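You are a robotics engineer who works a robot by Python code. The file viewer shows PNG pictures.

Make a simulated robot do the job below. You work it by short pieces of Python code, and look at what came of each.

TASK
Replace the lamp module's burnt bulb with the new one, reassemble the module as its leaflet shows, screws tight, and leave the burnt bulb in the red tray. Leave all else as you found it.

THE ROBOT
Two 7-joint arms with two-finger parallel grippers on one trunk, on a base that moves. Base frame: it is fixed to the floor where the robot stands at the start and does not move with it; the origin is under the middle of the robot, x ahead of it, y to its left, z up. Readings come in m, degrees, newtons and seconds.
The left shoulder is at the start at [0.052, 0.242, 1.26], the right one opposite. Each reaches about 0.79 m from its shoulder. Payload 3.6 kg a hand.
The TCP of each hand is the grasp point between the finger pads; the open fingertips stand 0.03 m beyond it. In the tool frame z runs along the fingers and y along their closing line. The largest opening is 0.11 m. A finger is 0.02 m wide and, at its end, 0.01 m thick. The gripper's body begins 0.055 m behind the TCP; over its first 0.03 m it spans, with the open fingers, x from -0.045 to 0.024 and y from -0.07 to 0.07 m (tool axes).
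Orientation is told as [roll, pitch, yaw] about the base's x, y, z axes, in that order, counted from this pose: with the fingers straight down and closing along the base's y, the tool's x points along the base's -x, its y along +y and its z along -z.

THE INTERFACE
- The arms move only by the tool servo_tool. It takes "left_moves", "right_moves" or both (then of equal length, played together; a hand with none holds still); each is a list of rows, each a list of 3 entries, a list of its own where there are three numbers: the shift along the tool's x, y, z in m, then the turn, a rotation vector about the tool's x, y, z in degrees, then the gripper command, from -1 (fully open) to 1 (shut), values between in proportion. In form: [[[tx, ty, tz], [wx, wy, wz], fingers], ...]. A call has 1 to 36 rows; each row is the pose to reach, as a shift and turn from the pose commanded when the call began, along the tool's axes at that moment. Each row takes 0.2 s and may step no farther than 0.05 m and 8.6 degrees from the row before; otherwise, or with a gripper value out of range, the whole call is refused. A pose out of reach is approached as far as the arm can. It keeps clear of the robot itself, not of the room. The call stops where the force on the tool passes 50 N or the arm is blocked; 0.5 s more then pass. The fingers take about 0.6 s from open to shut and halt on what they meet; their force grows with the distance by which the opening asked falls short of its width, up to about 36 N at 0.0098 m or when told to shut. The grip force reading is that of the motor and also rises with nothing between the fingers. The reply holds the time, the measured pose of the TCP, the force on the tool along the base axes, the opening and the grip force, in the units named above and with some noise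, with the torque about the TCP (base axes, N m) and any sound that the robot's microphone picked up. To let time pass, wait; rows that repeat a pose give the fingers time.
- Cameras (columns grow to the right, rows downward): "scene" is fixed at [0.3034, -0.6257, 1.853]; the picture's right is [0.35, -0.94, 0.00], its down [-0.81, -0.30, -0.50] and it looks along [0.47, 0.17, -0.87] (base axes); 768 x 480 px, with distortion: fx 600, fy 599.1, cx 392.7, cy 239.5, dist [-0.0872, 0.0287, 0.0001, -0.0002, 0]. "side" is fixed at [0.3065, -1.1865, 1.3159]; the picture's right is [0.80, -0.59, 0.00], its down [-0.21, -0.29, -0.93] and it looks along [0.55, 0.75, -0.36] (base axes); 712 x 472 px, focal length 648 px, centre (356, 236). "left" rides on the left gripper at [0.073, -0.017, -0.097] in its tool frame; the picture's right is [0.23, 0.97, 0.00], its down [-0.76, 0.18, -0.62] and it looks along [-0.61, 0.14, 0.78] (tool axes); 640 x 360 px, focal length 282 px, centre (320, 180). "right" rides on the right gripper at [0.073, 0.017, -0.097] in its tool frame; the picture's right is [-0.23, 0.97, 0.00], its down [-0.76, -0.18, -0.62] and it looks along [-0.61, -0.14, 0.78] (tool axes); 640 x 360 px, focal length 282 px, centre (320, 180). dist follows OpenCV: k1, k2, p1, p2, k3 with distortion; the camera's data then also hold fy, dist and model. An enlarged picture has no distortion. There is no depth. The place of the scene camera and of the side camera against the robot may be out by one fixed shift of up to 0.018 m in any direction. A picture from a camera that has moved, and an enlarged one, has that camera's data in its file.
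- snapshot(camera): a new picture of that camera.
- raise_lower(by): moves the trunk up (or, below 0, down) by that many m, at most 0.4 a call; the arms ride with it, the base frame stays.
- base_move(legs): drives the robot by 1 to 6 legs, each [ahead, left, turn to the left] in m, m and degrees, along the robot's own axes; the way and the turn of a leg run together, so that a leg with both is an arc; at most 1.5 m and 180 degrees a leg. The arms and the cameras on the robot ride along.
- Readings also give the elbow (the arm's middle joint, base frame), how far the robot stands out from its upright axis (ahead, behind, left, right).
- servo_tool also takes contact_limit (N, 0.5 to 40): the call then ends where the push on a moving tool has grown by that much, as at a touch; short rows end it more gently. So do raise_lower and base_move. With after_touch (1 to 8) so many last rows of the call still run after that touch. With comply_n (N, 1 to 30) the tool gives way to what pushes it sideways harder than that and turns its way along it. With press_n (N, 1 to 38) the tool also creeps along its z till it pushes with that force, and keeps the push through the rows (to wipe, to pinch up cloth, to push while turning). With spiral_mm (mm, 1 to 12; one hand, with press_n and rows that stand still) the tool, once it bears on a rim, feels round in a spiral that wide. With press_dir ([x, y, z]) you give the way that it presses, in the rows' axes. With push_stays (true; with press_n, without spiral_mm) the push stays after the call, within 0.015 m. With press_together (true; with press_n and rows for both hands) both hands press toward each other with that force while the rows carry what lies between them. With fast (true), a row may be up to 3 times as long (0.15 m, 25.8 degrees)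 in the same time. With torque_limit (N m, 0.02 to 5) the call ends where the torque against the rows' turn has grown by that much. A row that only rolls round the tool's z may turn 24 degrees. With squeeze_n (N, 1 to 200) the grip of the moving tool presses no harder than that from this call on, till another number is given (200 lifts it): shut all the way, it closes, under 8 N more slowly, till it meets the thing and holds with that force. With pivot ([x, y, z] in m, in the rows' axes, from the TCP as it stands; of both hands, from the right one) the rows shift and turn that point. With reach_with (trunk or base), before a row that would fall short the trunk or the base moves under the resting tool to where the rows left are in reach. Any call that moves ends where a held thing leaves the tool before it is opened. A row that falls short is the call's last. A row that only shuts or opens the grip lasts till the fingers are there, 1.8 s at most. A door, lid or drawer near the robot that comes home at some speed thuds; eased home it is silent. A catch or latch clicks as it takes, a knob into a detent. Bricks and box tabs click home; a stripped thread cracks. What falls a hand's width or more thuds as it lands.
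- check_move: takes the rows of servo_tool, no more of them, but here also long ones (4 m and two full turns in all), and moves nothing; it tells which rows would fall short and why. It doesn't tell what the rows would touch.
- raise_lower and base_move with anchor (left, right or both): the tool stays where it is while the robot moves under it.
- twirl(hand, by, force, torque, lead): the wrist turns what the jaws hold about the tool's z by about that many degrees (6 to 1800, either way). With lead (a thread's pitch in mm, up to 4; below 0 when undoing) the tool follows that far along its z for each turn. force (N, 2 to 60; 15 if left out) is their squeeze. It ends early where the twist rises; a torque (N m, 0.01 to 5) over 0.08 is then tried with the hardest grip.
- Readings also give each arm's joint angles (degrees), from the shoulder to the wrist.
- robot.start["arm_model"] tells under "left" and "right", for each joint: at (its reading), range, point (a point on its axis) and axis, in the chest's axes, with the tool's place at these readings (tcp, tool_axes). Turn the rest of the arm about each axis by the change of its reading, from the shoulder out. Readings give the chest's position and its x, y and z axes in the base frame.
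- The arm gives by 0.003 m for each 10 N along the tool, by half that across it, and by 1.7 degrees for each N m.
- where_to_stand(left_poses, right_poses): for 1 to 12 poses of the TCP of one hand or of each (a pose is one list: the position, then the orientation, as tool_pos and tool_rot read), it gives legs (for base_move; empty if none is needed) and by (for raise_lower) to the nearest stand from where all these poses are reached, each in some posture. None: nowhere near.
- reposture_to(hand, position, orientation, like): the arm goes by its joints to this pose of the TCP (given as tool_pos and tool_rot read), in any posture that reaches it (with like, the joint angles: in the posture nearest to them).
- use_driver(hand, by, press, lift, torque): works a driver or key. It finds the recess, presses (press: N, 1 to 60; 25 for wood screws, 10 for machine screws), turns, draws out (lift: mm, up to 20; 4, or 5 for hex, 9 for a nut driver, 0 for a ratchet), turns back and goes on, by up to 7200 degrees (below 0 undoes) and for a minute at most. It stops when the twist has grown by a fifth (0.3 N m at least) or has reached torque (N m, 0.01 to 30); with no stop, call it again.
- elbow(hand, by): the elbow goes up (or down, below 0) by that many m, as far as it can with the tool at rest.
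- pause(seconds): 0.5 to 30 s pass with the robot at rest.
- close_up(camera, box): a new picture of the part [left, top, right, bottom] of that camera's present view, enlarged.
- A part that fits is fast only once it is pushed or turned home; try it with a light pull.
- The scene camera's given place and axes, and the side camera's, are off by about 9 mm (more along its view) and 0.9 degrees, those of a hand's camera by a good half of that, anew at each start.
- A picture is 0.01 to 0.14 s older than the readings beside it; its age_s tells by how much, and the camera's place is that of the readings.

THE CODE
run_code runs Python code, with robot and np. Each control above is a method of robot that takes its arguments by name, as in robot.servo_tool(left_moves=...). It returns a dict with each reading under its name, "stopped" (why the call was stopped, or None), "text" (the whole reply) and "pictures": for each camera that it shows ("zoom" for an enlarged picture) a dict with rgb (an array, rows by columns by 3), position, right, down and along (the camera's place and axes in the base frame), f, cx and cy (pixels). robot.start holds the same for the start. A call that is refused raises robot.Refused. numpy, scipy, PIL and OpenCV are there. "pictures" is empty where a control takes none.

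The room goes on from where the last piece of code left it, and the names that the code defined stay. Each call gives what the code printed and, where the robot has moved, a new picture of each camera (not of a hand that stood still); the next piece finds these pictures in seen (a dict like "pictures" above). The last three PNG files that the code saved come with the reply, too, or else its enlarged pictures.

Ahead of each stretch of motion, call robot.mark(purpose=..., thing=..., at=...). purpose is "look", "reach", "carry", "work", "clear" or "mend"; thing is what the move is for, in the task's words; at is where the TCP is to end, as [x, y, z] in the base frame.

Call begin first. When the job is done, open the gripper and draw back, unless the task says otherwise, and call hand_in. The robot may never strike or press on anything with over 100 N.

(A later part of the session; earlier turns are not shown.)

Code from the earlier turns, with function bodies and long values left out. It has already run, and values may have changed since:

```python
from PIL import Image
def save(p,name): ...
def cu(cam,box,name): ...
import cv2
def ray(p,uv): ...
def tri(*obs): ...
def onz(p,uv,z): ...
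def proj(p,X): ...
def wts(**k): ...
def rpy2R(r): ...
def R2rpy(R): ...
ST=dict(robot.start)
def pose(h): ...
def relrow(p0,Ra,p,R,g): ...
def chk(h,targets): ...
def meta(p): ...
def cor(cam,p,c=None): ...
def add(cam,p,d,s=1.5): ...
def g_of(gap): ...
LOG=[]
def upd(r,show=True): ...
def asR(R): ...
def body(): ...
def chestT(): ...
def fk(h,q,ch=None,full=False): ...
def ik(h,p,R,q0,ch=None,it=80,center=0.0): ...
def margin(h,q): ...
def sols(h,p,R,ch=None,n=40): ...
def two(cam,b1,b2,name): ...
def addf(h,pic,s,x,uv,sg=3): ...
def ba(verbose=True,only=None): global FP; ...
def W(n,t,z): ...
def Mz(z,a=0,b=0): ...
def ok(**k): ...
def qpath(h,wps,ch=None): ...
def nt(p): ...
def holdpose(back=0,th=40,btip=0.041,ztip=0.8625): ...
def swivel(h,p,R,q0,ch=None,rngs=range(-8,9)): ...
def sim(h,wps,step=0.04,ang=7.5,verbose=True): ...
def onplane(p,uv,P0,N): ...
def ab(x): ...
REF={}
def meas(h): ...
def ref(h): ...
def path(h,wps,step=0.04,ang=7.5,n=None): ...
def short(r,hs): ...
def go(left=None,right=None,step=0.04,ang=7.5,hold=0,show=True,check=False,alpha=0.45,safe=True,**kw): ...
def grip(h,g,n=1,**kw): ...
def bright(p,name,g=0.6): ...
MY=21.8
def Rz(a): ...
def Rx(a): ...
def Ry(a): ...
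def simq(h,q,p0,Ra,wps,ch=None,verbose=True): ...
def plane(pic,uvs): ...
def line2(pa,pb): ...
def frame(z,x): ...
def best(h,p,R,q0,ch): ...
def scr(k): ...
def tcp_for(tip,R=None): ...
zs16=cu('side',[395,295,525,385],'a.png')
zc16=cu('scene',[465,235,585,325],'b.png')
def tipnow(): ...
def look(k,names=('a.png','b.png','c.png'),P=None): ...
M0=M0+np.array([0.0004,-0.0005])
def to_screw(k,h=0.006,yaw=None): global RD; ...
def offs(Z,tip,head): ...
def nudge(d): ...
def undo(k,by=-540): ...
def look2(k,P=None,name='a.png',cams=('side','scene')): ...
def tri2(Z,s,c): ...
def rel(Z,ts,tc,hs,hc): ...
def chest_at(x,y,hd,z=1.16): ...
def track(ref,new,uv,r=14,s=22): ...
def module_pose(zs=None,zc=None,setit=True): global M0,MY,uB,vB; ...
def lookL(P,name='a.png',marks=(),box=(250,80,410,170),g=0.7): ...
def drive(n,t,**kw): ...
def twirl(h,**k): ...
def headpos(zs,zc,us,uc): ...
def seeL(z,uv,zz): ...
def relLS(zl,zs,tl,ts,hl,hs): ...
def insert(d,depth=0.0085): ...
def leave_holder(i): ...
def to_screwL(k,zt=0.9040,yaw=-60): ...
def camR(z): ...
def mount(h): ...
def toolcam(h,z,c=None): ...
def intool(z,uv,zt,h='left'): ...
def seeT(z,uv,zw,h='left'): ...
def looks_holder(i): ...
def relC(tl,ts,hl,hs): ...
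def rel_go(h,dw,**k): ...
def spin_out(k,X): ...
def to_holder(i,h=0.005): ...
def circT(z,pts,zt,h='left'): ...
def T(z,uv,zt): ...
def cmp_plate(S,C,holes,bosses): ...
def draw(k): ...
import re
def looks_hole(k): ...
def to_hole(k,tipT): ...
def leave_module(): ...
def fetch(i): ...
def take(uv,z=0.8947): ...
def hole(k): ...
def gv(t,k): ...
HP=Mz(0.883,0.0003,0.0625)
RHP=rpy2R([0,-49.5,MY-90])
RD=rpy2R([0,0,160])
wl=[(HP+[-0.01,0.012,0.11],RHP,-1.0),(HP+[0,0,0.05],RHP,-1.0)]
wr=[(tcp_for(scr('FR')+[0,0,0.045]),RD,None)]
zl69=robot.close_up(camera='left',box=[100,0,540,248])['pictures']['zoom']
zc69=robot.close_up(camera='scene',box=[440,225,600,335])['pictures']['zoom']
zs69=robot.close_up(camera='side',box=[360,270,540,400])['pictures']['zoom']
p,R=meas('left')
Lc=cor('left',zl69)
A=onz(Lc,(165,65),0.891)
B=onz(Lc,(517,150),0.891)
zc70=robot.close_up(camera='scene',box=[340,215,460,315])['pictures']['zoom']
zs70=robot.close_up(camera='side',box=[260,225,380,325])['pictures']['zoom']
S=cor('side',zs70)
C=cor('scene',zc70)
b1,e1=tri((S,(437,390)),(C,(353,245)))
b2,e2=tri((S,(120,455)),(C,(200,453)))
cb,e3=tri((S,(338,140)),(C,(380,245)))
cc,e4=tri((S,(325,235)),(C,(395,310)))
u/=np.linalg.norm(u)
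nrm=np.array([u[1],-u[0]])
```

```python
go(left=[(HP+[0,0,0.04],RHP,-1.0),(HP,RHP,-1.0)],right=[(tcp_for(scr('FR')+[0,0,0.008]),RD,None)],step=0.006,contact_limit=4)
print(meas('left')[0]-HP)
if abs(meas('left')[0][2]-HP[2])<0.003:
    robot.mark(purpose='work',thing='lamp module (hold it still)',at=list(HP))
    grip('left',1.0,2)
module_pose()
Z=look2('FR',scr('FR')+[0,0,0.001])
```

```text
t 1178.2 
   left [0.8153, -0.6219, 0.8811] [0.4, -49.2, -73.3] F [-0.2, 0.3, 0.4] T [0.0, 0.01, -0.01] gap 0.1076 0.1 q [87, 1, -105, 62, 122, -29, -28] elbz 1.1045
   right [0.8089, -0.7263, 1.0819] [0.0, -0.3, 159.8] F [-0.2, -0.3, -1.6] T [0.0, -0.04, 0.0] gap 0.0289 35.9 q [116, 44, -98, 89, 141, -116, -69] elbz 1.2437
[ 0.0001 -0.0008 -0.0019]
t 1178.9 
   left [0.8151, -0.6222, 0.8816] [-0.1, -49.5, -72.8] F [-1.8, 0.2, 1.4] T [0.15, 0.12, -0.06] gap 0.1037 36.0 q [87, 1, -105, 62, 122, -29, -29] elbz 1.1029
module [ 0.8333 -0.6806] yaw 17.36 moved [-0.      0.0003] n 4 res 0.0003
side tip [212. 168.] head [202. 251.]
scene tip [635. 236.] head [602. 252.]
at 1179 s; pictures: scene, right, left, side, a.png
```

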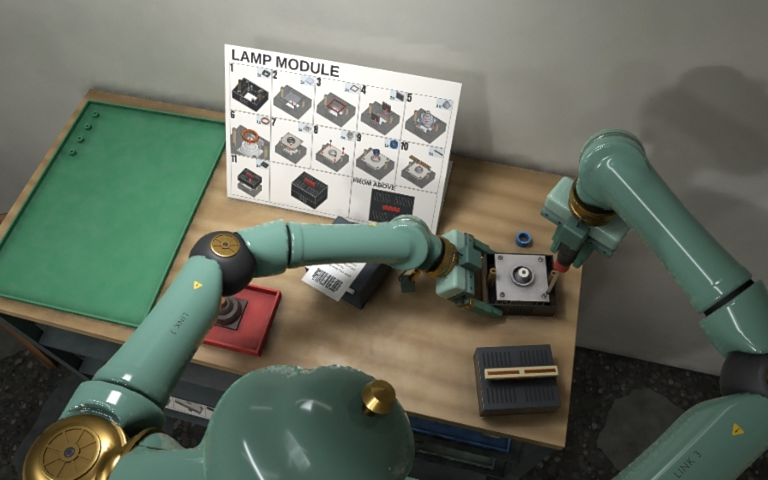

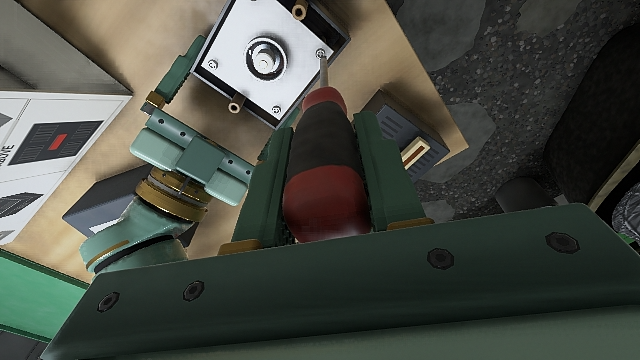

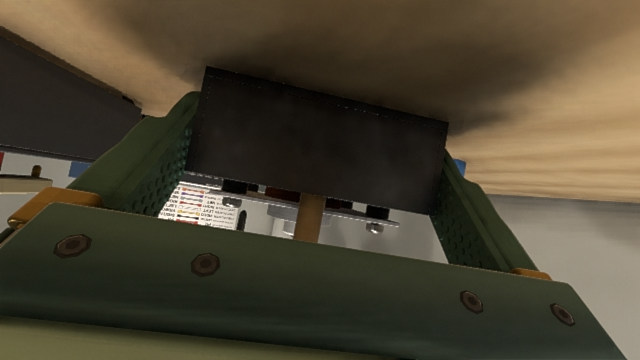

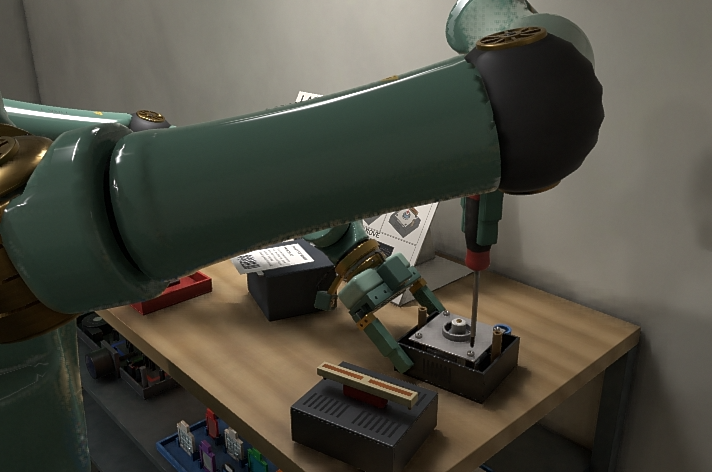

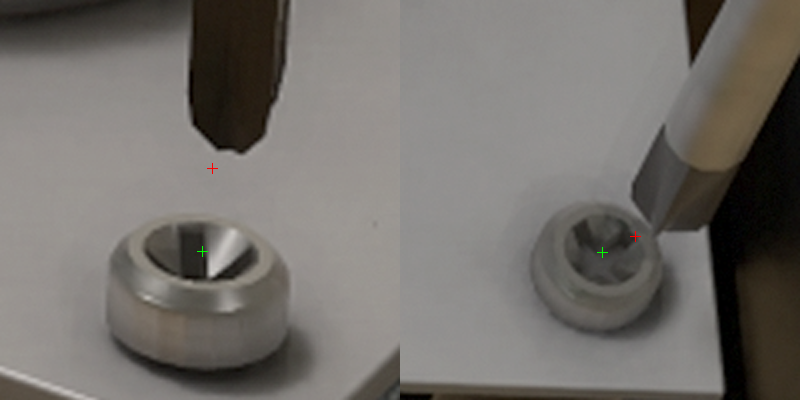

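```python
d=rel(Z,(231,148),(660,222),(201,251),(604,248))
```

```text
tip-head [-0.0008 -0.0024  0.0076] [0.0003, 0.0003] [0.0002, 0.0002] TIP [0.0016 0.0014 0.1707] head [-0.0359 -0.036   0.904 ]
at 1179 s; pictures: none, as the robot has not moved
```

```python
robot.mark(purpose='reach',thing='screw FR',at=list(tcp_for(scr('FR')+[0,0,0.006])))
nudge([-d[0],-d[1],-0.002])
Z=look2('FR',scr('FR')+[0,0,0.001])
z=robot.close_up(camera='scene',box=[300,115,450,200])['pictures']['zoom'];bright(z,'b.png',1.0)
```

```text
nudged [ 0.001   0.0033 -0.0013]
side tip [177. 156.] head [202. 251.]
scene tip [589. 217.] head [602. 252.]
at 1180 s; pictures: scene, right, side, a.png, b.png
```

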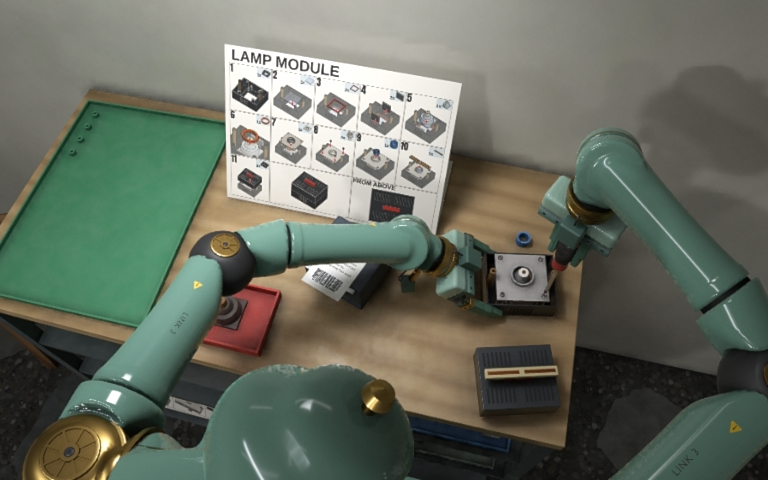

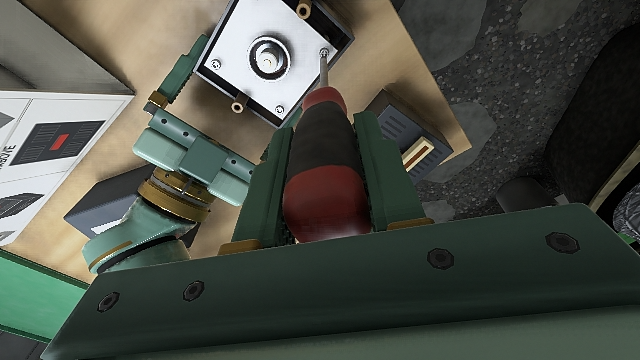

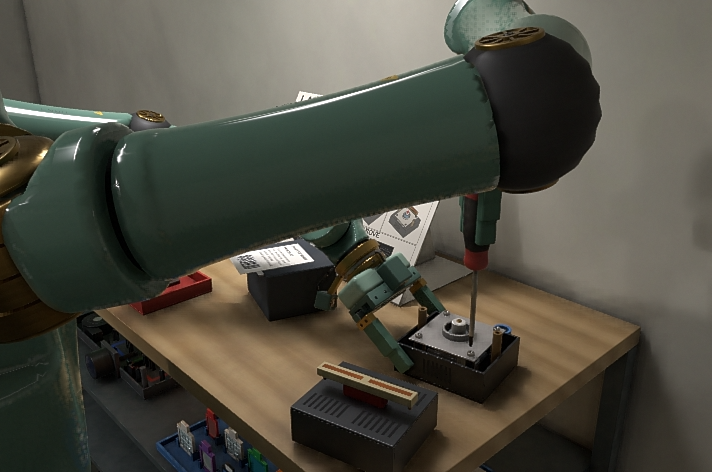

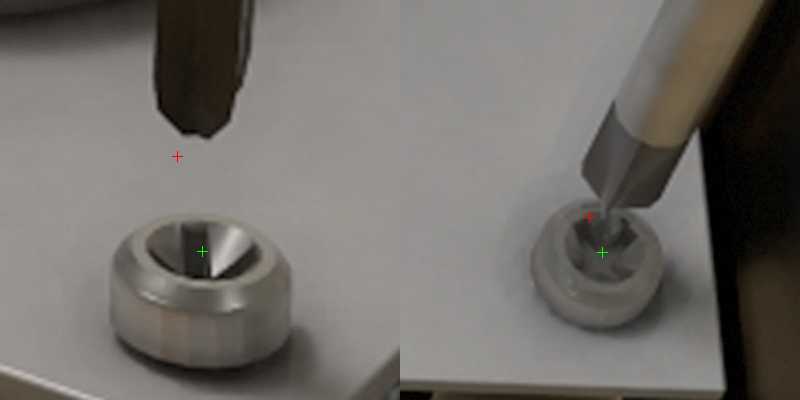

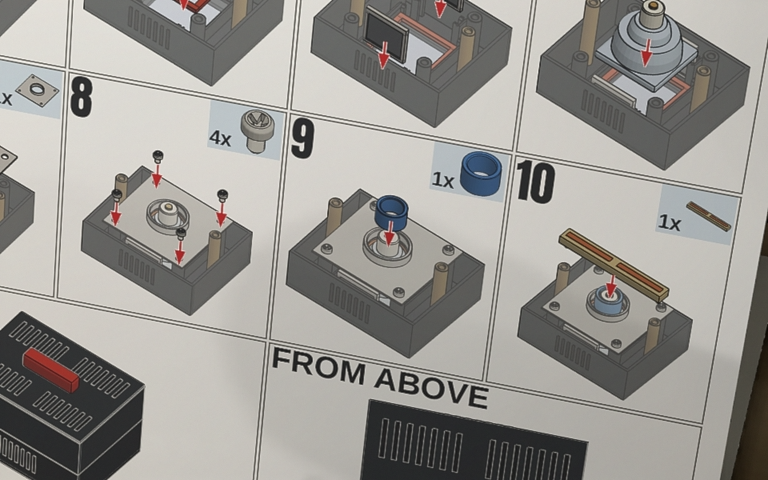

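```python
d=rel(Z,(198,131),(612,201),(202,250),(604,246))
def tighten(k,by=900,**kw):
    robot.mark(purpose='work',thing='screw '+k+' (tighten)',at=list(meas('right')[0]))
    r=robot.use_driver(hand='right',by=by,press=10,lift=4,**kw);upd(r,False);short(r,['left','right']);REF.clear();print('tip-head',tipnow()-scr(k))
    print('\n'.join([l for l in r['text'].split('\n') if not re.match(r'(left_|right_|trunk|robot x|stands|chest|time)',l)]));return r
if np.hypot(*d[:2])<0.0016:
    r=tighten('FR');Z=look2('FR')
```

```text
tip-head [0.0003 0.001  0.0064] [0.0002, 0.0002] [0.0002, 0.0002] TIP [0.0017 0.0012 0.1705] head [-0.0357 -0.036   0.904 ]
t 1226.2 STOP: the twist has grown
   left [0.8156, -0.6205, 0.8831] [-0.1, -49.7, -72.7] F [-0.3, 0.4, 2.2] T [-0.11, -0.27, -0.04] gap 0.1037 36.2 q [87, 1, -105, 63, 122, -29, -28] elbz 1.1024
   right [0.8095, -0.7237, 1.0704] [0.1, -0.9, 73.9] F [-0.3, -0.7, 0.9] T [-0.02, -0.03, 0.03] gap 0.0289 35.7 q [115, 44, -98, 90, 139, -112, 14] elbz 1.2354
  > turned: 601.0
  > stopped: the twist has grown
tip-head [-0.0004  0.004  -0.005 ]
turned: 601.0
stopped: the twist has grown
side tip [132. 306.] head [201. 252.]
scene tip [531. 268.] head [601. 251.]
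at 1226 s; pictures: scene, right, side, a.png
```

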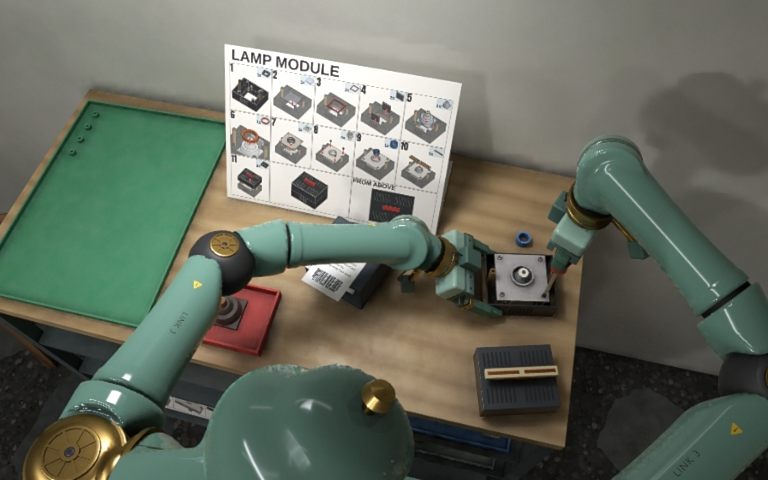

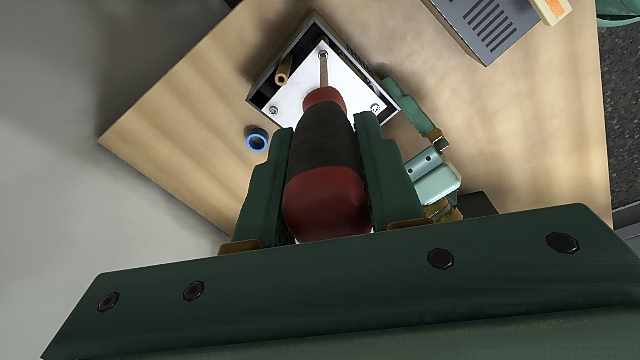

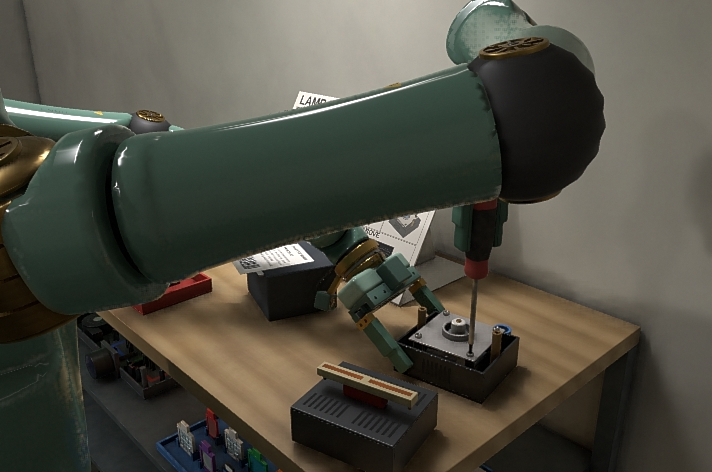

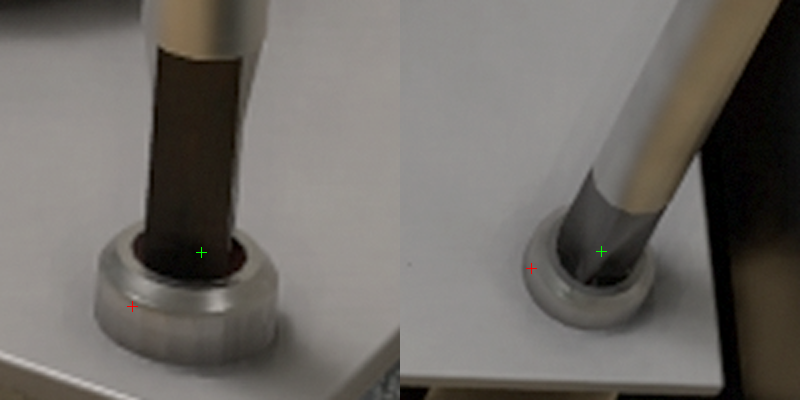

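```python
robot.mark(purpose='work',thing='screw FR (snug it)',at=list(meas('right')[0]))
y0=ST['right_tool_rot'][2];cur=[]
for i in range(8):
    r=robot.servo_tool(right_moves=[[[0,0,0],[0,0,1.25],1.0],[[0,0,0],[0,0,2.5],1.0],[[0,0,0],[0,0,2.5],1.0]],press_n=12,push_stays=True,torque_limit=0.3)
    upd(r,False);cur.append((round(y0-ST['right_tool_rot'][2],1),ST['right_torque'][2],ST['right_ft_force'],ST['right_tool_pos'][2],ST['left_torque'],r['stopped']));print(cur[-1])
    if abs(ST['right_torque'][2])>0.36 or r['stopped']: break
REF.clear();Z=look2('FR')
```

```text
(2.6, 0.06, [-0.2, -1.7, 12.0], 1.0703, [-0.12, -0.02, -0.14], None)
(4.3, 0.27, [-0.6, -0.5, 12.1], 1.0703, [-0.04, 0.21, -0.3], None)
(7.0, 0.3, [-0.8, -0.4, 9.3], 1.0701, [-0.08, -0.02, -0.11], None)
(9.5, 0.29, [-1.2, -0.9, 12.3], 1.0701, [0.0, -0.09, 0.08], None)
(11.8, 0.28, [-1.2, -0.8, 12.3], 1.0701, [-0.02, -0.06, 0.07], None)
(14.5, 0.32, [-1.3, -1.1, 13.2], 1.0701, [0.03, -0.06, 0.07], None)
(16.8, 0.32, [-0.2, -1.3, 10.5], 1.0697, [-0.03, -0.04, -0.07], None)
(19.4, 0.34, [-0.2, -0.5, 10.4], 1.0697, [0.02, -0.01, -0.09], None)
side tip [163. 318.] head [201. 252.]
scene tip [546. 261.] head [601. 251.]
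at 1233 s; pictures: scene, right, side, a.png
```

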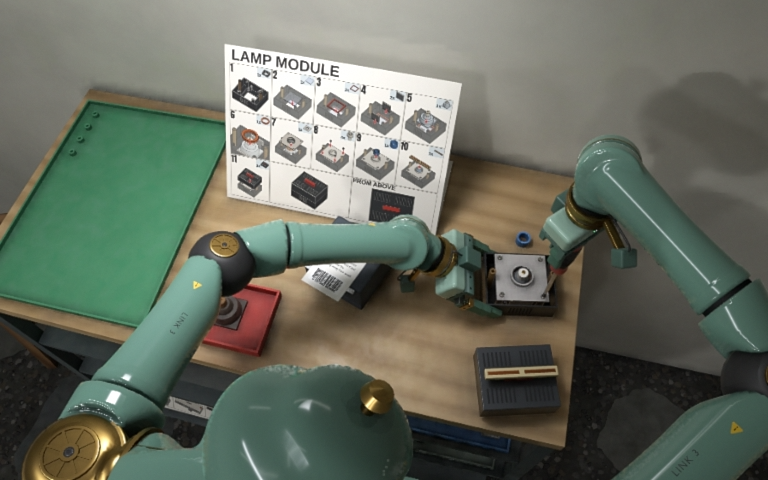

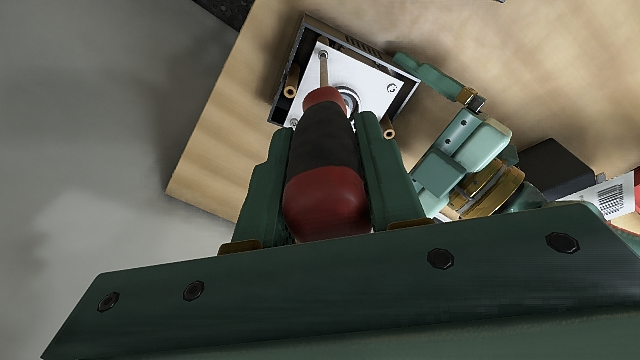

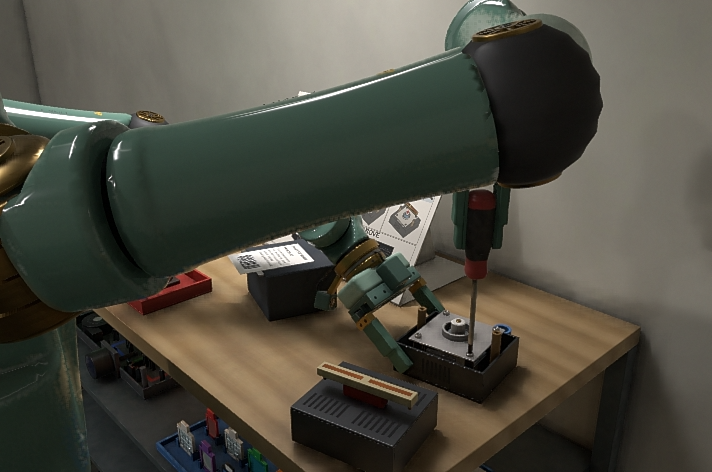

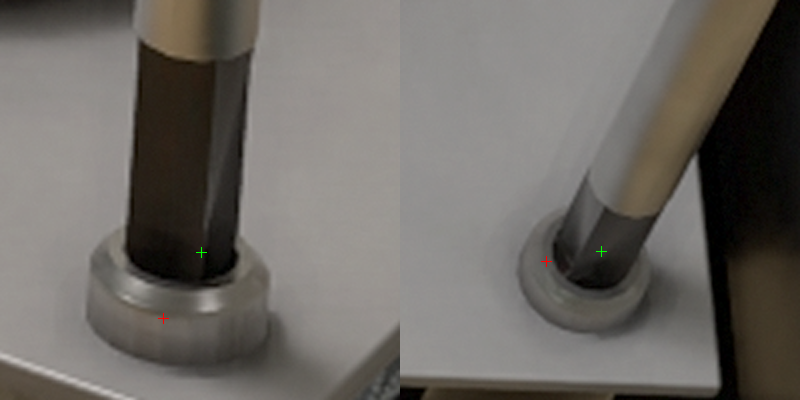

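```python
import os,glob,json
print(os.getcwd());fs=sorted(glob.glob('*.png'),key=os.path.getmtime);print(len(fs));print(fs[:20],fs[-10:])
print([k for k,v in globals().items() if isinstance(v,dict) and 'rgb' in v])
```

```text
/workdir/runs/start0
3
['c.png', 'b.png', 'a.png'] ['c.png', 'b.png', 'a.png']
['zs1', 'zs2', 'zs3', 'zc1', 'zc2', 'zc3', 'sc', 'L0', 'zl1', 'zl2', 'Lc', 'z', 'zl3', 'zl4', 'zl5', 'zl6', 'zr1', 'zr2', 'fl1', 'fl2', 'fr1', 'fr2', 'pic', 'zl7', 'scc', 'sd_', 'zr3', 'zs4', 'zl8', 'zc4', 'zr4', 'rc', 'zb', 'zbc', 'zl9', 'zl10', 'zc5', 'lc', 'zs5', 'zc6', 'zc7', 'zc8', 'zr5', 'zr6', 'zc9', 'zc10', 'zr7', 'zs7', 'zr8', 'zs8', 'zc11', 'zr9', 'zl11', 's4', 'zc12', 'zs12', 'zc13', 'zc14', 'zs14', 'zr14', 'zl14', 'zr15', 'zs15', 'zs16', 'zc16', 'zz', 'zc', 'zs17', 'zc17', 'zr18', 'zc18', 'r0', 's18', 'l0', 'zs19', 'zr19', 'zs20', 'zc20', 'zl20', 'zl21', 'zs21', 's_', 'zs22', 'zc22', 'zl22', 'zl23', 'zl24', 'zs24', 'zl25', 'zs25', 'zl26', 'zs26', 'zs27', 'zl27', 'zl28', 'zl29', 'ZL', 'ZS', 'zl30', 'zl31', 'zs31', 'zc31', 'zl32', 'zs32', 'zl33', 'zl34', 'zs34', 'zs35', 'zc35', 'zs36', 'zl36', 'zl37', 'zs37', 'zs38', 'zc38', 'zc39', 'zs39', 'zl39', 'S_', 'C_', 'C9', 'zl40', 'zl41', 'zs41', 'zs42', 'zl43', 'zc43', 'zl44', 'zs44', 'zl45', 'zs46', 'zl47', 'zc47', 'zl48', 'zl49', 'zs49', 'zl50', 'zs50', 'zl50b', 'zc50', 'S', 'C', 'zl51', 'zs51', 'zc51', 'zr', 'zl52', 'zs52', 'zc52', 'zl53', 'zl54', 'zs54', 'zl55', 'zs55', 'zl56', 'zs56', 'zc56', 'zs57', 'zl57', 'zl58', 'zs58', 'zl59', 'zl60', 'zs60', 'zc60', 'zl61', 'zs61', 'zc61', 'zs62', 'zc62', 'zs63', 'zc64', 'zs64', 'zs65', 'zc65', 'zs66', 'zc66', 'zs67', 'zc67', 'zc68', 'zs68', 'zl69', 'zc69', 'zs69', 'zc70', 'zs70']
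at 1233 s; pictures: none, as the robot has not moved
```

```python
for k in ['zc13','zc14','zs14','zr14','zl14','zr15','zs15','zs16','zc16','zz','zs17','zc17','zr18','zc18','zs19','zr19','zs20','zc20','zl20','zl21','zs21','zr7','zs7','zr8','zs8','zc11','zr9','zs12','zc12']:
    v=globals()[k];print(k,v['rgb'].shape,round(v['f']),np.round(v['position'],3),[x for x in v if x not in('rgb','position','right','down','along','f','cx','cy')])
print(os.listdir('.'),os.listdir('..'))
```

```text
zc13 (480, 768, 3) 2928 [ 0.303 -0.626  1.853] ['age_s']
zc14 (480, 768, 3) 2928 [ 0.303 -0.626  1.853] ['age_s']
zs14 (472, 712, 3) 2782 [ 0.306 -1.186  1.316] ['age_s']
zr14 (360, 640, 3) 847 [ 0.636 -0.579  1.174] ['age_s']
zl14 (360, 640, 3) 1445 [ 0.703 -0.416  1.239] ['age_s']
zr15 (360, 640, 3) 1688 [ 0.636 -0.579  1.174] ['age_s']
zs15 (472, 712, 3) 4372 [ 0.306 -1.186  1.316] ['age_s']
zs16 (472, 712, 3) 3400 [ 0.306 -1.186  1.316] ['age_s']
zc16 (480, 768, 3) 3163 [ 0.303 -0.626  1.853] ['age_s']
zz (360, 640, 3) 376 [ 0.644 -0.009  1.137] ['age_s']
zs17 (472, 712, 3) 3400 [ 0.306 -1.186  1.316] ['age_s']
zc17 (480, 768, 3) 3163 [ 0.303 -0.626  1.853] ['age_s']
zr18 (360, 640, 3) 350 [ 0.831 -0.605  1.17 ] ['age_s']
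zc18 (480, 768, 3) 1102 [ 0.303 -0.626  1.853] ['age_s']
zs19 (472, 712, 3) 3400 [ 0.306 -1.186  1.316] ['age_s']
zr19 (360, 640, 3) 442 [ 0.832 -0.823  1.233] ['age_s']
zs20 (472, 712, 3) 3400 [ 0.306 -1.186  1.316] ['age_s']
zc20 (480, 768, 3) 3163 [ 0.303 -0.626  1.853] ['age_s']
zl20 (360, 640, 3) 1129 [ 0.746 -0.604  1.037] ['age_s']
zl21 (360, 640, 3) 1129 [ 0.76  -0.731  1.038] ['age_s']
zs21 (472, 712, 3) 7651 [ 0.306 -1.186  1.316] ['age_s']
zr7 (360, 640, 3) 423 [ 0.672 -0.793  1.05 ] ['age_s']
zs7 (472, 712, 3) 2782 [ 0.306 -1.186  1.316] ['age_s']
zr8 (360, 640, 3) 508 [ 0.845 -0.759  1.074] ['age_s']
zs8 (472, 712, 3) 1924 [ 0.306 -1.186  1.316] ['age_s']
zc11 (480, 768, 3) 3163 [ 0.303 -0.626  1.853] ['age_s']
zr9 (360, 640, 3) 726 [ 0.947 -0.74   0.985] ['age_s']
zs12 (472, 712, 3) 2782 [ 0.306 -1.186  1.316] ['age_s']
zc12 (480, 768, 3) 3679 [ 0.303 -0.626  1.853] ['age_s']
['now.json', '.link', '.new', 'a.png', '.mark', 'c.png', '.shown', 'printed.txt', 'pics', 'b.png'] ['start0']
at 1233 s; pictures: none, as the robot has not moved
```

```python
fs=sorted(os.listdir('pics'));print(len(fs));print(fs[:400])
bright(zs16,'b.png',0.7);bright(zc16,'c.png',0.7)
```

```text
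1602
['000_left.json', '000_left.png', '000_right.json', '000_right.png', '000_scene.json', '000_scene.png', '000_side.json', '000_side.png', '001_left.json', '001_left.png', '001_right.json', '001_right.png', '001_scene.json', '001_scene.png', '001_side.json', '001_side.png', '002_zoom.json', '002_zoom.png', '003_zoom.json', '003_zoom.png', '004_zoom.json', '004_zoom.png', '005_zoom.json', '005_zoom.png', '006_zoom.json', '006_zoom.png', '007_zoom.json', '007_zoom.png', '008_zoom.json', '008_zoom.png', '009_zoom.json', '009_zoom.png', '010_zoom.json', '010_zoom.png', '011_zoom.json', '011_zoom.png', '012_zoom.json', '012_zoom.png', '013_zoom.json', '013_zoom.png', '014_zoom.json', '014_zoom.png', '015_zoom.json', '015_zoom.png', '016_zoom.json', '016_zoom.png', '017_zoom.json', '017_zoom.png', '018_zoom.json', '018_zoom.png', '019_zoom.json', '019_zoom.png', '021_left.json', '021_left.png', '021_right.json', '021_right.png', '021_scene.json', '021_scene.png', '021_side.json', '021_side.png', '027_left.json', '027_left.png', '027_right.json', '027_right.png', '027_scene.json', '027_scene.png', '027_side.json', '027_side.png', '028_zoom.json', '028_zoom.png', '029_zoom.json', '029_zoom.png', '032_left.json', '032_left.png', '032_right.json', '032_right.png', '032_scene.json', '032_scene.png', '032_side.json', '032_side.png', '033_zoom.json', '033_zoom.png', '034_zoom.json', '034_zoom.png', '036_zoom.json', '036_zoom.png', '037_left.json', '037_left.png', '037_right.json', '037_right.png', '037_scene.json', '037_scene.png', '037_side.json', '037_side.png', '040_left.json', '040_left.png', '040_right.json', '040_right.png', '040_scene.json', '040_scene.png', '040_side.json', '040_side.png', '041_zoom.json', '041_zoom.png', '042_zoom.json', '042_zoom.png', '043_zoom.json', '043_zoom.png',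 '044_zoom.json', '044_zoom.png', '045_zoom.json', '045_zoom.png', '046_zoom.json', '046_zoom.png', '047_zoom.json', '047_zoom.png', '049_zoom.json', '049_zoom.png', '050_left.json', '050_left.png', '050_right.json', '050_right.png', '050_scene.json', '050_scene.png', '050_side.json', '050_side.png', '052_left.json', '052_left.png', '052_right.json', '052_right.png', '052_scene.json', '052_scene.png', '052_side.json', '052_side.png', '055_left.json', '055_left.png', '055_right.json', '055_right.png', '055_scene.json', '055_scene.png', '055_side.json', '055_side.png', '057_left.json', '057_left.png', '057_right.json', '057_right.png', '057_scene.json', '057_scene.png', '057_side.json', '057_side.png', '058_zoom.json', '058_zoom.png', '059_zoom.json', '059_zoom.png', '060_zoom.json', '060_zoom.png', '061_zoom.json', '061_zoom.png', '063_zoom.json', '063_zoom.png', '064_left.json', '064_left.png', '064_right.json', '064_right.png', '064_scene.json', '064_scene.png', '064_side.json', '064_side.png', '068_left.json', '068_left.png', '068_right.json', '068_right.png', '068_scene.json', '068_scene.png', '068_side.json', '068_side.png', '069_zoom.json', '069_zoom.png', '070_zoom.json', '070_zoom.png', '071_zoom.json', '071_zoom.png', '074_left.json', '074_left.png', '074_right.json', '074_right.png', '074_scene.json', '074_scene.png', '074_side.json', '074_side.png', '077_zoom.json', '077_zoom.png', '078_left.json', '078_left.png', '078_right.json', '078_right.png', '078_scene.json', '078_scene.png', '078_side.json', '078_side.png', '081_left.json', '081_left.png', '081_right.json', '081_right.png', '081_scene.json', '081_scene.png', '081_side.json', '081_side.png', '083_zoom.json', '083_zoom.png', '084_left.json', '084_left.png', '084_right.json', '084_right.png', '084_scene.json',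 '084_scene.png', '084_side.json', '084_side.png', '085_zoom.json', '085_zoom.png', '088_zoom.json', '088_zoom.png', '089_left.json', '089_left.png', '089_right.json', '089_right.png', '089_scene.json', '089_scene.png', '089_side.json', '089_side.png', '091_zoom.json', '091_zoom.png', '092_left.json', '092_left.png', '092_right.json', '092_right.png', '092_scene.json', '092_scene.png', '092_side.json', '092_side.png', '096_zoom.json', '096_zoom.png', '097_left.json', '097_left.png', '097_right.json', '097_right.png', '097_scene.json', '097_scene.png', '097_side.json', '097_side.png', '100_zoom.json', '100_zoom.png', '101_left.json', '101_left.png', '101_right.json', '101_right.png', '101_scene.json', '101_scene.png', '101_side.json', '101_side.png', '102_zoom.json', '102_zoom.png', '105_zoom.json', '105_zoom.png', '106_zoom.json', '106_zoom.png', '107_left.json', '107_left.png', '107_right.json', '107_right.png', '107_scene.json', '107_scene.png', '107_side.json', '107_side.png', '111_zoom.json', '111_zoom.png', '112_left.json', '112_left.png', '112_right.json', '112_right.png', '112_scene.json', '112_scene.png', '112_side.json', '112_side.png', '115_zoom.json', '115_zoom.png', '116_left.json', '116_left.png', '116_right.json', '116_right.png', '116_scene.json', '116_scene.png', '116_side.json', '116_side.png', '117_zoom.json', '117_zoom.png', '118_zoom.json', '118_zoom.png', '119_zoom.json', '119_zoom.png', '121_zoom.json', '121_zoom.png', '122_zoom.json', '122_zoom.png', '123_left.json', '123_left.png', '123_right.json', '123_right.png', '123_scene.json', '123_scene.png', '123_side.json', '123_side.png', '125_left.json', '125_left.png', '125_right.json', '125_right.png', '125_scene.json', '125_scene.png', '125_side.json', '125_side.png', '128_zoom.json', '128_zoom.png',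 '129_zoom.json', '129_zoom.png', '130_zoom.json', '130_zoom.png', '131_left.json', '131_left.png', '131_right.json', '131_right.png', '131_scene.json', '131_scene.png', '131_side.json', '131_side.png', '135_zoom.json', '135_zoom.png', '136_left.json', '136_left.png', '136_right.json', '136_right.png', '136_scene.json', '136_scene.png', '136_side.json', '136_side.png', '139_zoom.json', '139_zoom.png', '140_left.json', '140_left.png', '140_right.json', '140_right.png', '140_scene.json', '140_scene.png', '140_side.json', '140_side.png', '144_zoom.json', '144_zoom.png', '145_left.json', '145_left.png', '145_right.json', '145_right.png', '145_scene.json', '145_scene.png', '145_side.json', '145_side.png', '150_left.json', '150_left.png', '150_right.json', '150_right.png', '150_scene.json', '150_scene.png', '150_side.json', '150_side.png', '151_zoom.json', '151_zoom.png', '152_zoom.json', '152_zoom.png', '156_zoom.json', '156_zoom.png', '157_left.json', '157_left.png', '157_right.json', '157_right.png', '157_scene.json', '157_scene.png', '157_side.json', '157_side.png', '161_zoom.json', '161_zoom.png', '162_zoom.json', '162_zoom.png', '163_zoom.json', '163_zoom.png', '164_left.json', '164_left.png', '164_right.json', '164_right.png', '164_scene.json', '164_scene.png', '164_side.json', '164_side.png']
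at 1233 s; pictures: b.png, c.png
```

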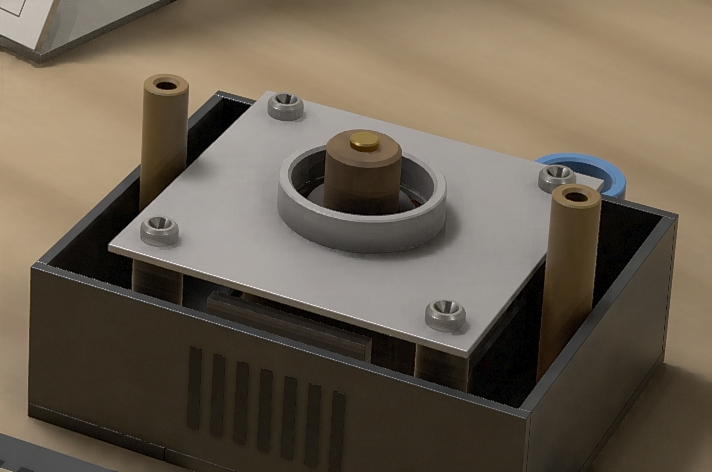

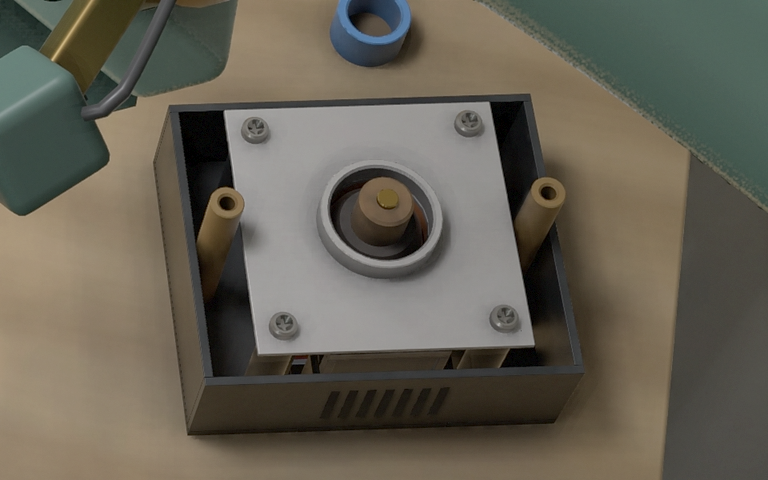

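```python
print(open('pics/161_zoom.json').read()[:600])
L=[]
for f in fs:
    if f.endswith('_zoom.json'):
        j=json.load(open('pics/'+f));ff=j.get('f') or j.get('fx')
        if ff and ff>6500 and abs(j['position'][1]+1.1865)<0.01: L.append((f[:3],round(ff)))
print(L)
```

```text
{"position": [0.3034, -0.6257, 1.853], "right": [0.3505, -0.9366, 0.0], "down": [-0.8117, -0.3038, -0.4988], "along": [0.4672, 0.1748, -0.8667], "f": 2928.2, "cx": 384.7, "cy": 168.9, "age_s": 0.106}
[('180', 7651), ('186', 7651), ('193', 7651), ('201', 7651), ('206', 7651), ('210', 7651), ('217', 7651), ('243', 7651), ('262', 7651), ('268', 7651), ('272', 7651), ('294', 7651), ('310', 7651), ('317', 7651), ('323', 7651), ('328', 7651), ('331', 7651), ('335', 7651), ('347', 7651), ('354', 7651), ('445', 7651), ('520', 7651), ('529', 7651), ('533', 7651), ('539', 7651), ('558', 7651), ('567', 7651), ('571', 7651), ('592', 7651), ('601', 7651), ('605', 7651), ('626', 7651), ('635', 7651), ('639', 7651), ('668', 7651), ('672', 7651), ('677', 7651), ('688', 7651)]
at 1233 s; pictures: none, as the robot has not moved
```

```python
ims=[]
for i in['180','186','193','201','206','210','217','243','668','672','677','688']:
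    im=np.array(Image.open('pics/%s_zoom.png'%i).convert('RGB'));im=(255*(im/255.)**0.7).astype(np.uint8)[180:380,256:456].copy()
    cv2.putText(im,i,(2,14),cv2.FONT_HERSHEY_SIMPLEX,0.5,(255,0,0),1);ims.append(im)
M=np.concatenate([np.concatenate(ims[i:i+4],1) for i in(0,4,8)],0);Image.fromarray(cv2.resize(M,None,fx=1.5,fy=1.5,interpolation=cv2.INTER_CUBIC)).save('a.png')
```

```text
at 1233 s; pictures: a.png
```

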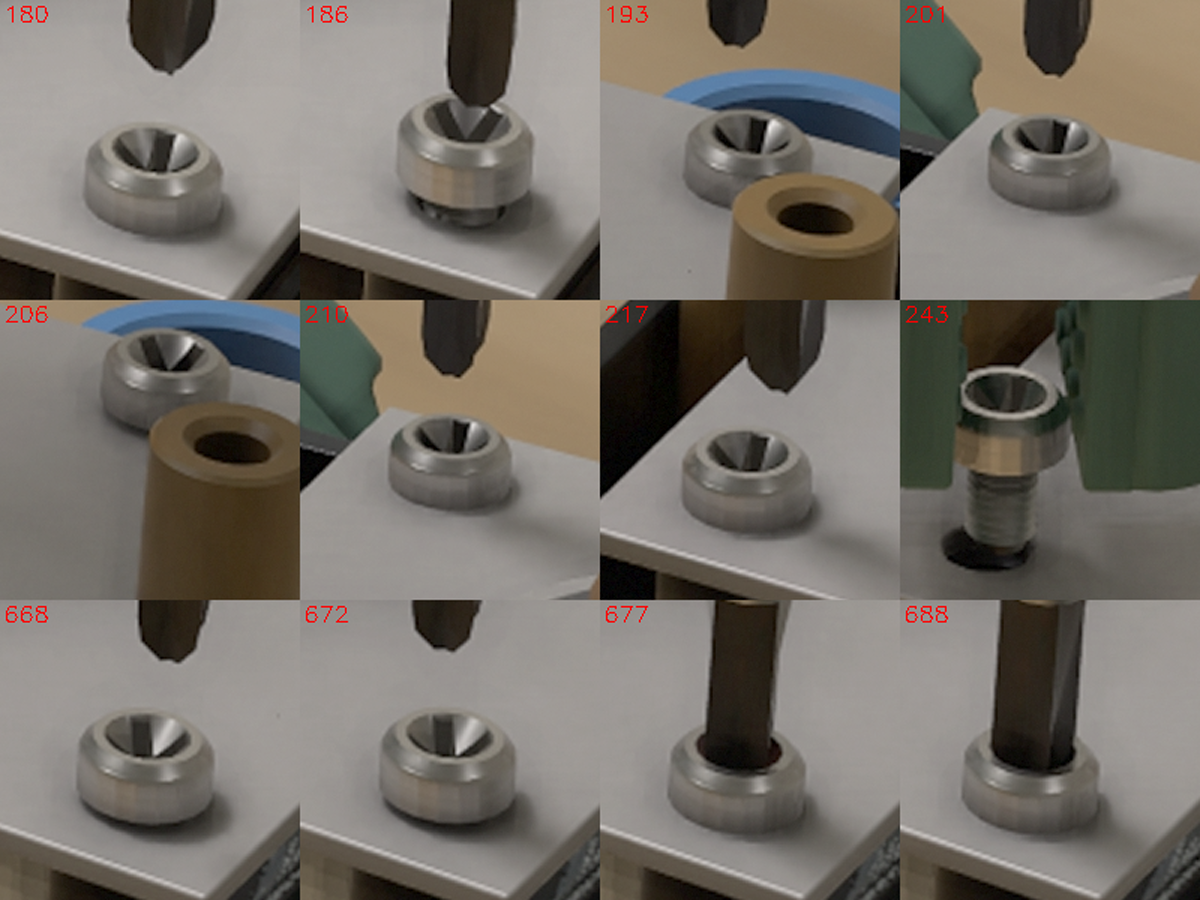

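```python
ims=[]
for i,(cx,cy) in[('180',(358,300)),('217',(354,302)),('668',(353,293)),('677',(347,298)),('688',(343,299))]:
    im=np.array(Image.open('pics/%s_zoom.png'%i).convert('RGB')).astype(float)[cy-45:cy+50,cx-24:cx+24]
    g=im.mean(2);pr=g[:,18:30].mean(1);dg=np.gradient(pr)
    ex=[(j,round(dg[j],1)) for j in range(35,94) if abs(dg[j])>1.5 and abs(dg[j])>=abs(dg[j-1]) and abs(dg[j])>=abs(dg[j+1])]
    print(i,ex)
    lo,hi=np.percentile(g[45:],2),np.percentile(g[45:],98)
    ims.append(cv2.resize(np.clip((im-lo)/(hi-lo)*255,0,255).astype(np.uint8),None,fx=5,fy=5,interpolation=cv2.INTER_CUBIC))
Image.fromarray(np.concatenate(ims,1)).save('a.png')
```

```text
180 [(40, np.float64(38.1)), (44, np.float64(-21.0)), (53, np.float64(-1.6)), (58, np.float64(6.3)), (67, np.float64(-4.2)), (71, np.float64(-2.8)), (76, np.float64(-2.7)), (83, np.float64(7.7)), (87, np.float64(15.3)), (92, np.float64(2.4))]
217 [(37, np.float64(42.4)), (41, np.float64(-23.0)), (51, np.float64(-1.8)), (54, np.float64(6.4)), (64, np.float64(-4.1)), (74, np.float64(-2.3)), (79, np.float64(10.1)), (83, np.float64(12.3))]
668 [(37, np.float64(30.2)), (41, np.float64(-18.5)), (56, np.float64(4.3)), (64, np.float64(-1.8)), (73, np.float64(-3.2)), (80, np.float64(-12.8)), (93, np.float64(11.7))]
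677 [(40, np.float64(6.3)), (44, np.float64(12.8)), (48, np.float64(-2.0)), (59, np.float64(5.0)), (67, np.float64(-3.3)), (71, np.float64(-2.6)), (73, np.float64(-2.3)), (76, np.float64(-2.4)), (80, np.float64(-1.5)), (83, np.float64(9.8)), (87, np.float64(11.3))]
688 [(39, np.float64(6.4)), (43, np.float64(10.0)), (47, np.float64(-2.2)), (58, np.float64(5.2)), (67, np.float64(-3.2)), (76, np.float64(-2.4)), (79, np.float64(-1.7)), (82, np.float64(10.4)), (87, np.float64(10.1))]
at 1233 s; pictures: a.png
```

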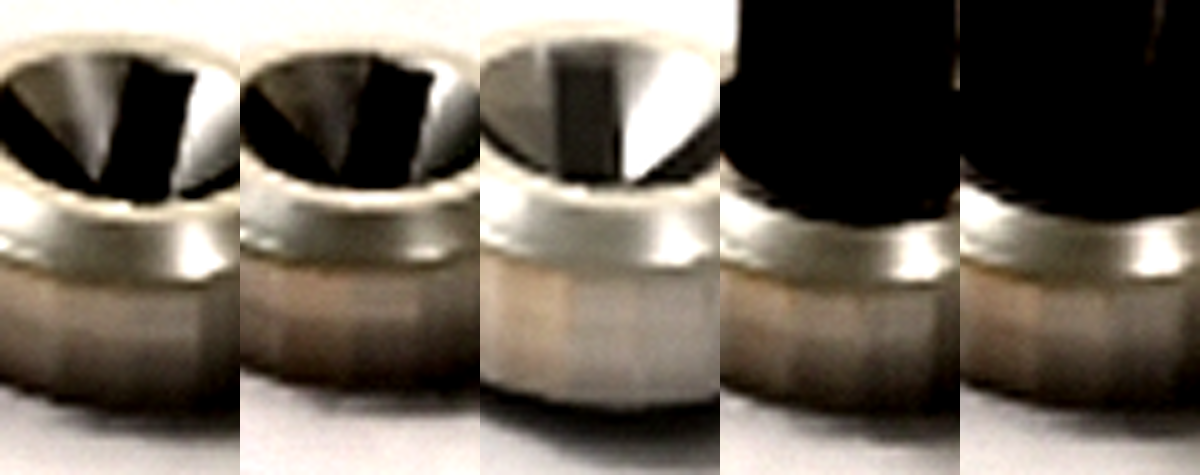

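```python
def snug(deg):
    n=int(np.ceil(deg/2.5));y0=ST['right_tool_rot'][2]
    r=robot.servo_tool(right_moves=[[[0,0,0],[0,0,deg*(i+1)/n],1.0] for i in range(n)]+[[[0,0,0],[0,0,deg],1.0]],press_n=12,push_stays=True,torque_limit=0.5)
    upd(r,False);REF.clear();print('snug',round(y0-ST['right_tool_rot'][2],1),ST['right_torque'],ST['right_ft_force'],r['stopped'],[l for l in r['text'].split('\n') if 'sound' in l or 'heard' in l])
def out_of_head():
    r=robot.servo_tool(right_moves=[[[0,0,-0.002],[0,0,-2.0],1.0],[[0,0,-0.006],[0,0,-2.5],1.0],[[0,0,-0.013],[0,0,-2.5],1.0]]);upd(r,False);REF.clear();short(r,['right'])
snug(10)
robot.mark(purpose='reach',thing='screw BL',at=list(tcp_for(scr('BL')+[0,0,0.007])))
out_of_head()
TIP=np.array([0.0016,0.0013,0.1706])
module_pose()
print(M0,MY,tipnow())
```

```text
snug 10.1 [-0.22, 0.02, 0.3] [0.2, -1.4, 12.3] None []
t 1235.3 
   right [0.8099, -0.7241, 1.0769] [0.4, -0.5, 46.4] F [-0.3, -0.8, -1.0] T [-0.04, 0.02, -0.02] gap 0.0289 36.4 q [120, 43, -104, 89, 141, -110, 39] elbz 1.2546
module [ 0.8332 -0.6805] yaw 17.40 moved [-0.0001  0.0001] n 2 res 0.0000
[ 0.8332 -0.6805] 17.397391484020464 [ 0.808  -0.7225  0.9063]
at 1235 s; pictures: scene, right, side, 693_zoom.png, 694_zoom.png
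```

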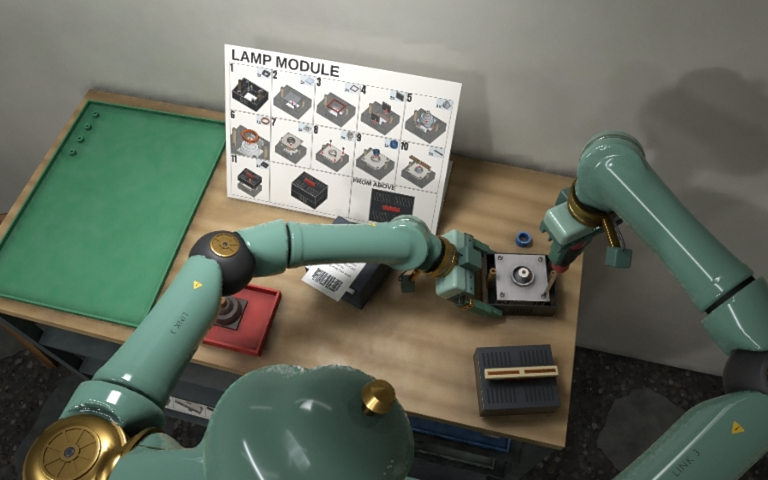

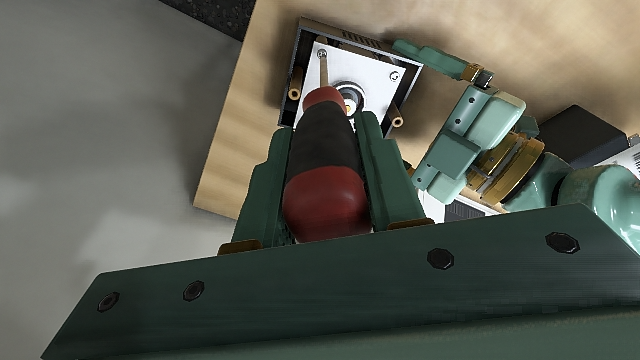

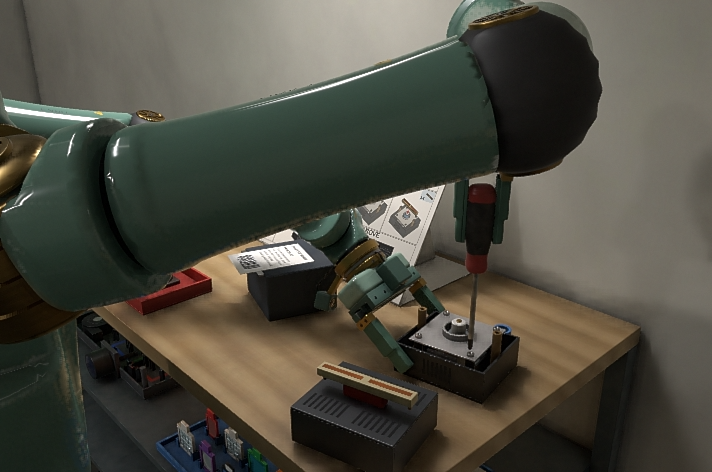

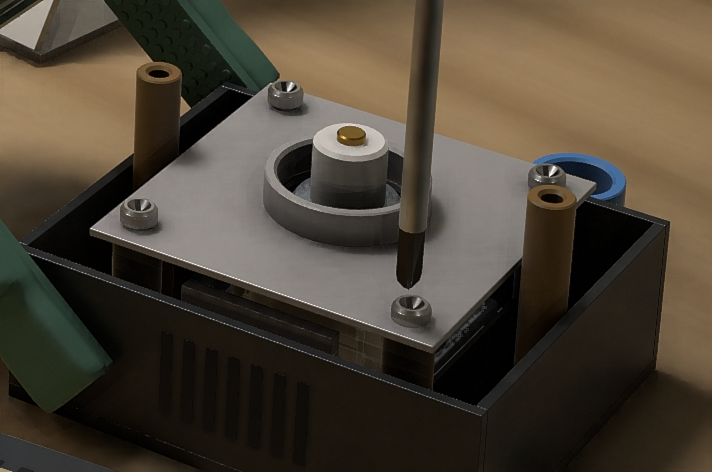

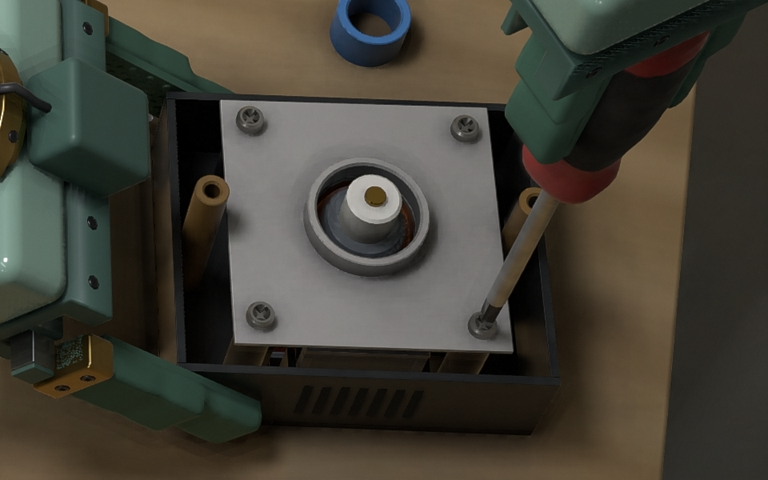

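```python
Z=look2('FR')
z=robot.close_up(camera='right',box=[300,35,348,80])['pictures']['zoom'];bright(z,'b.png',1.2)
print(r['text'] if False else LOG[-2][-500:] if isinstance(LOG[-2],str) else LOG[-2]['text'][-500:])
```

```text
side tip [137. 178.] head [201. 251.]
scene tip [565. 238.] head [602. 252.]
22, 0.02, 0.3]
right_finger_gap: 0.0289
right_grip_force: 36.5
right_joint angles: [119.8, 43.5, -104.8, 89.8, 139.8, -108.7, 41.6]
right_elbow: [0.6084, -0.9289, 1.253]
right joints allow a turn about the tool's z of: [150.0, -250.0]
trunk travel left (down, up): [-0.289, 0.474]
robot x, y, heading: [0.2474, -0.5288, 6.7]
stands out: [0.619, 0.311, 0.302, 0.509]
chest position: [0.3055, -0.5284, 1.1761]
chest axes: [[0.9806, 0.1168, -0.1573], [-0.1183, 0.993, -0.0002], [0.1562, 0.0188, 0.9876]]
at 1235 s; pictures: a.png, b.png
```

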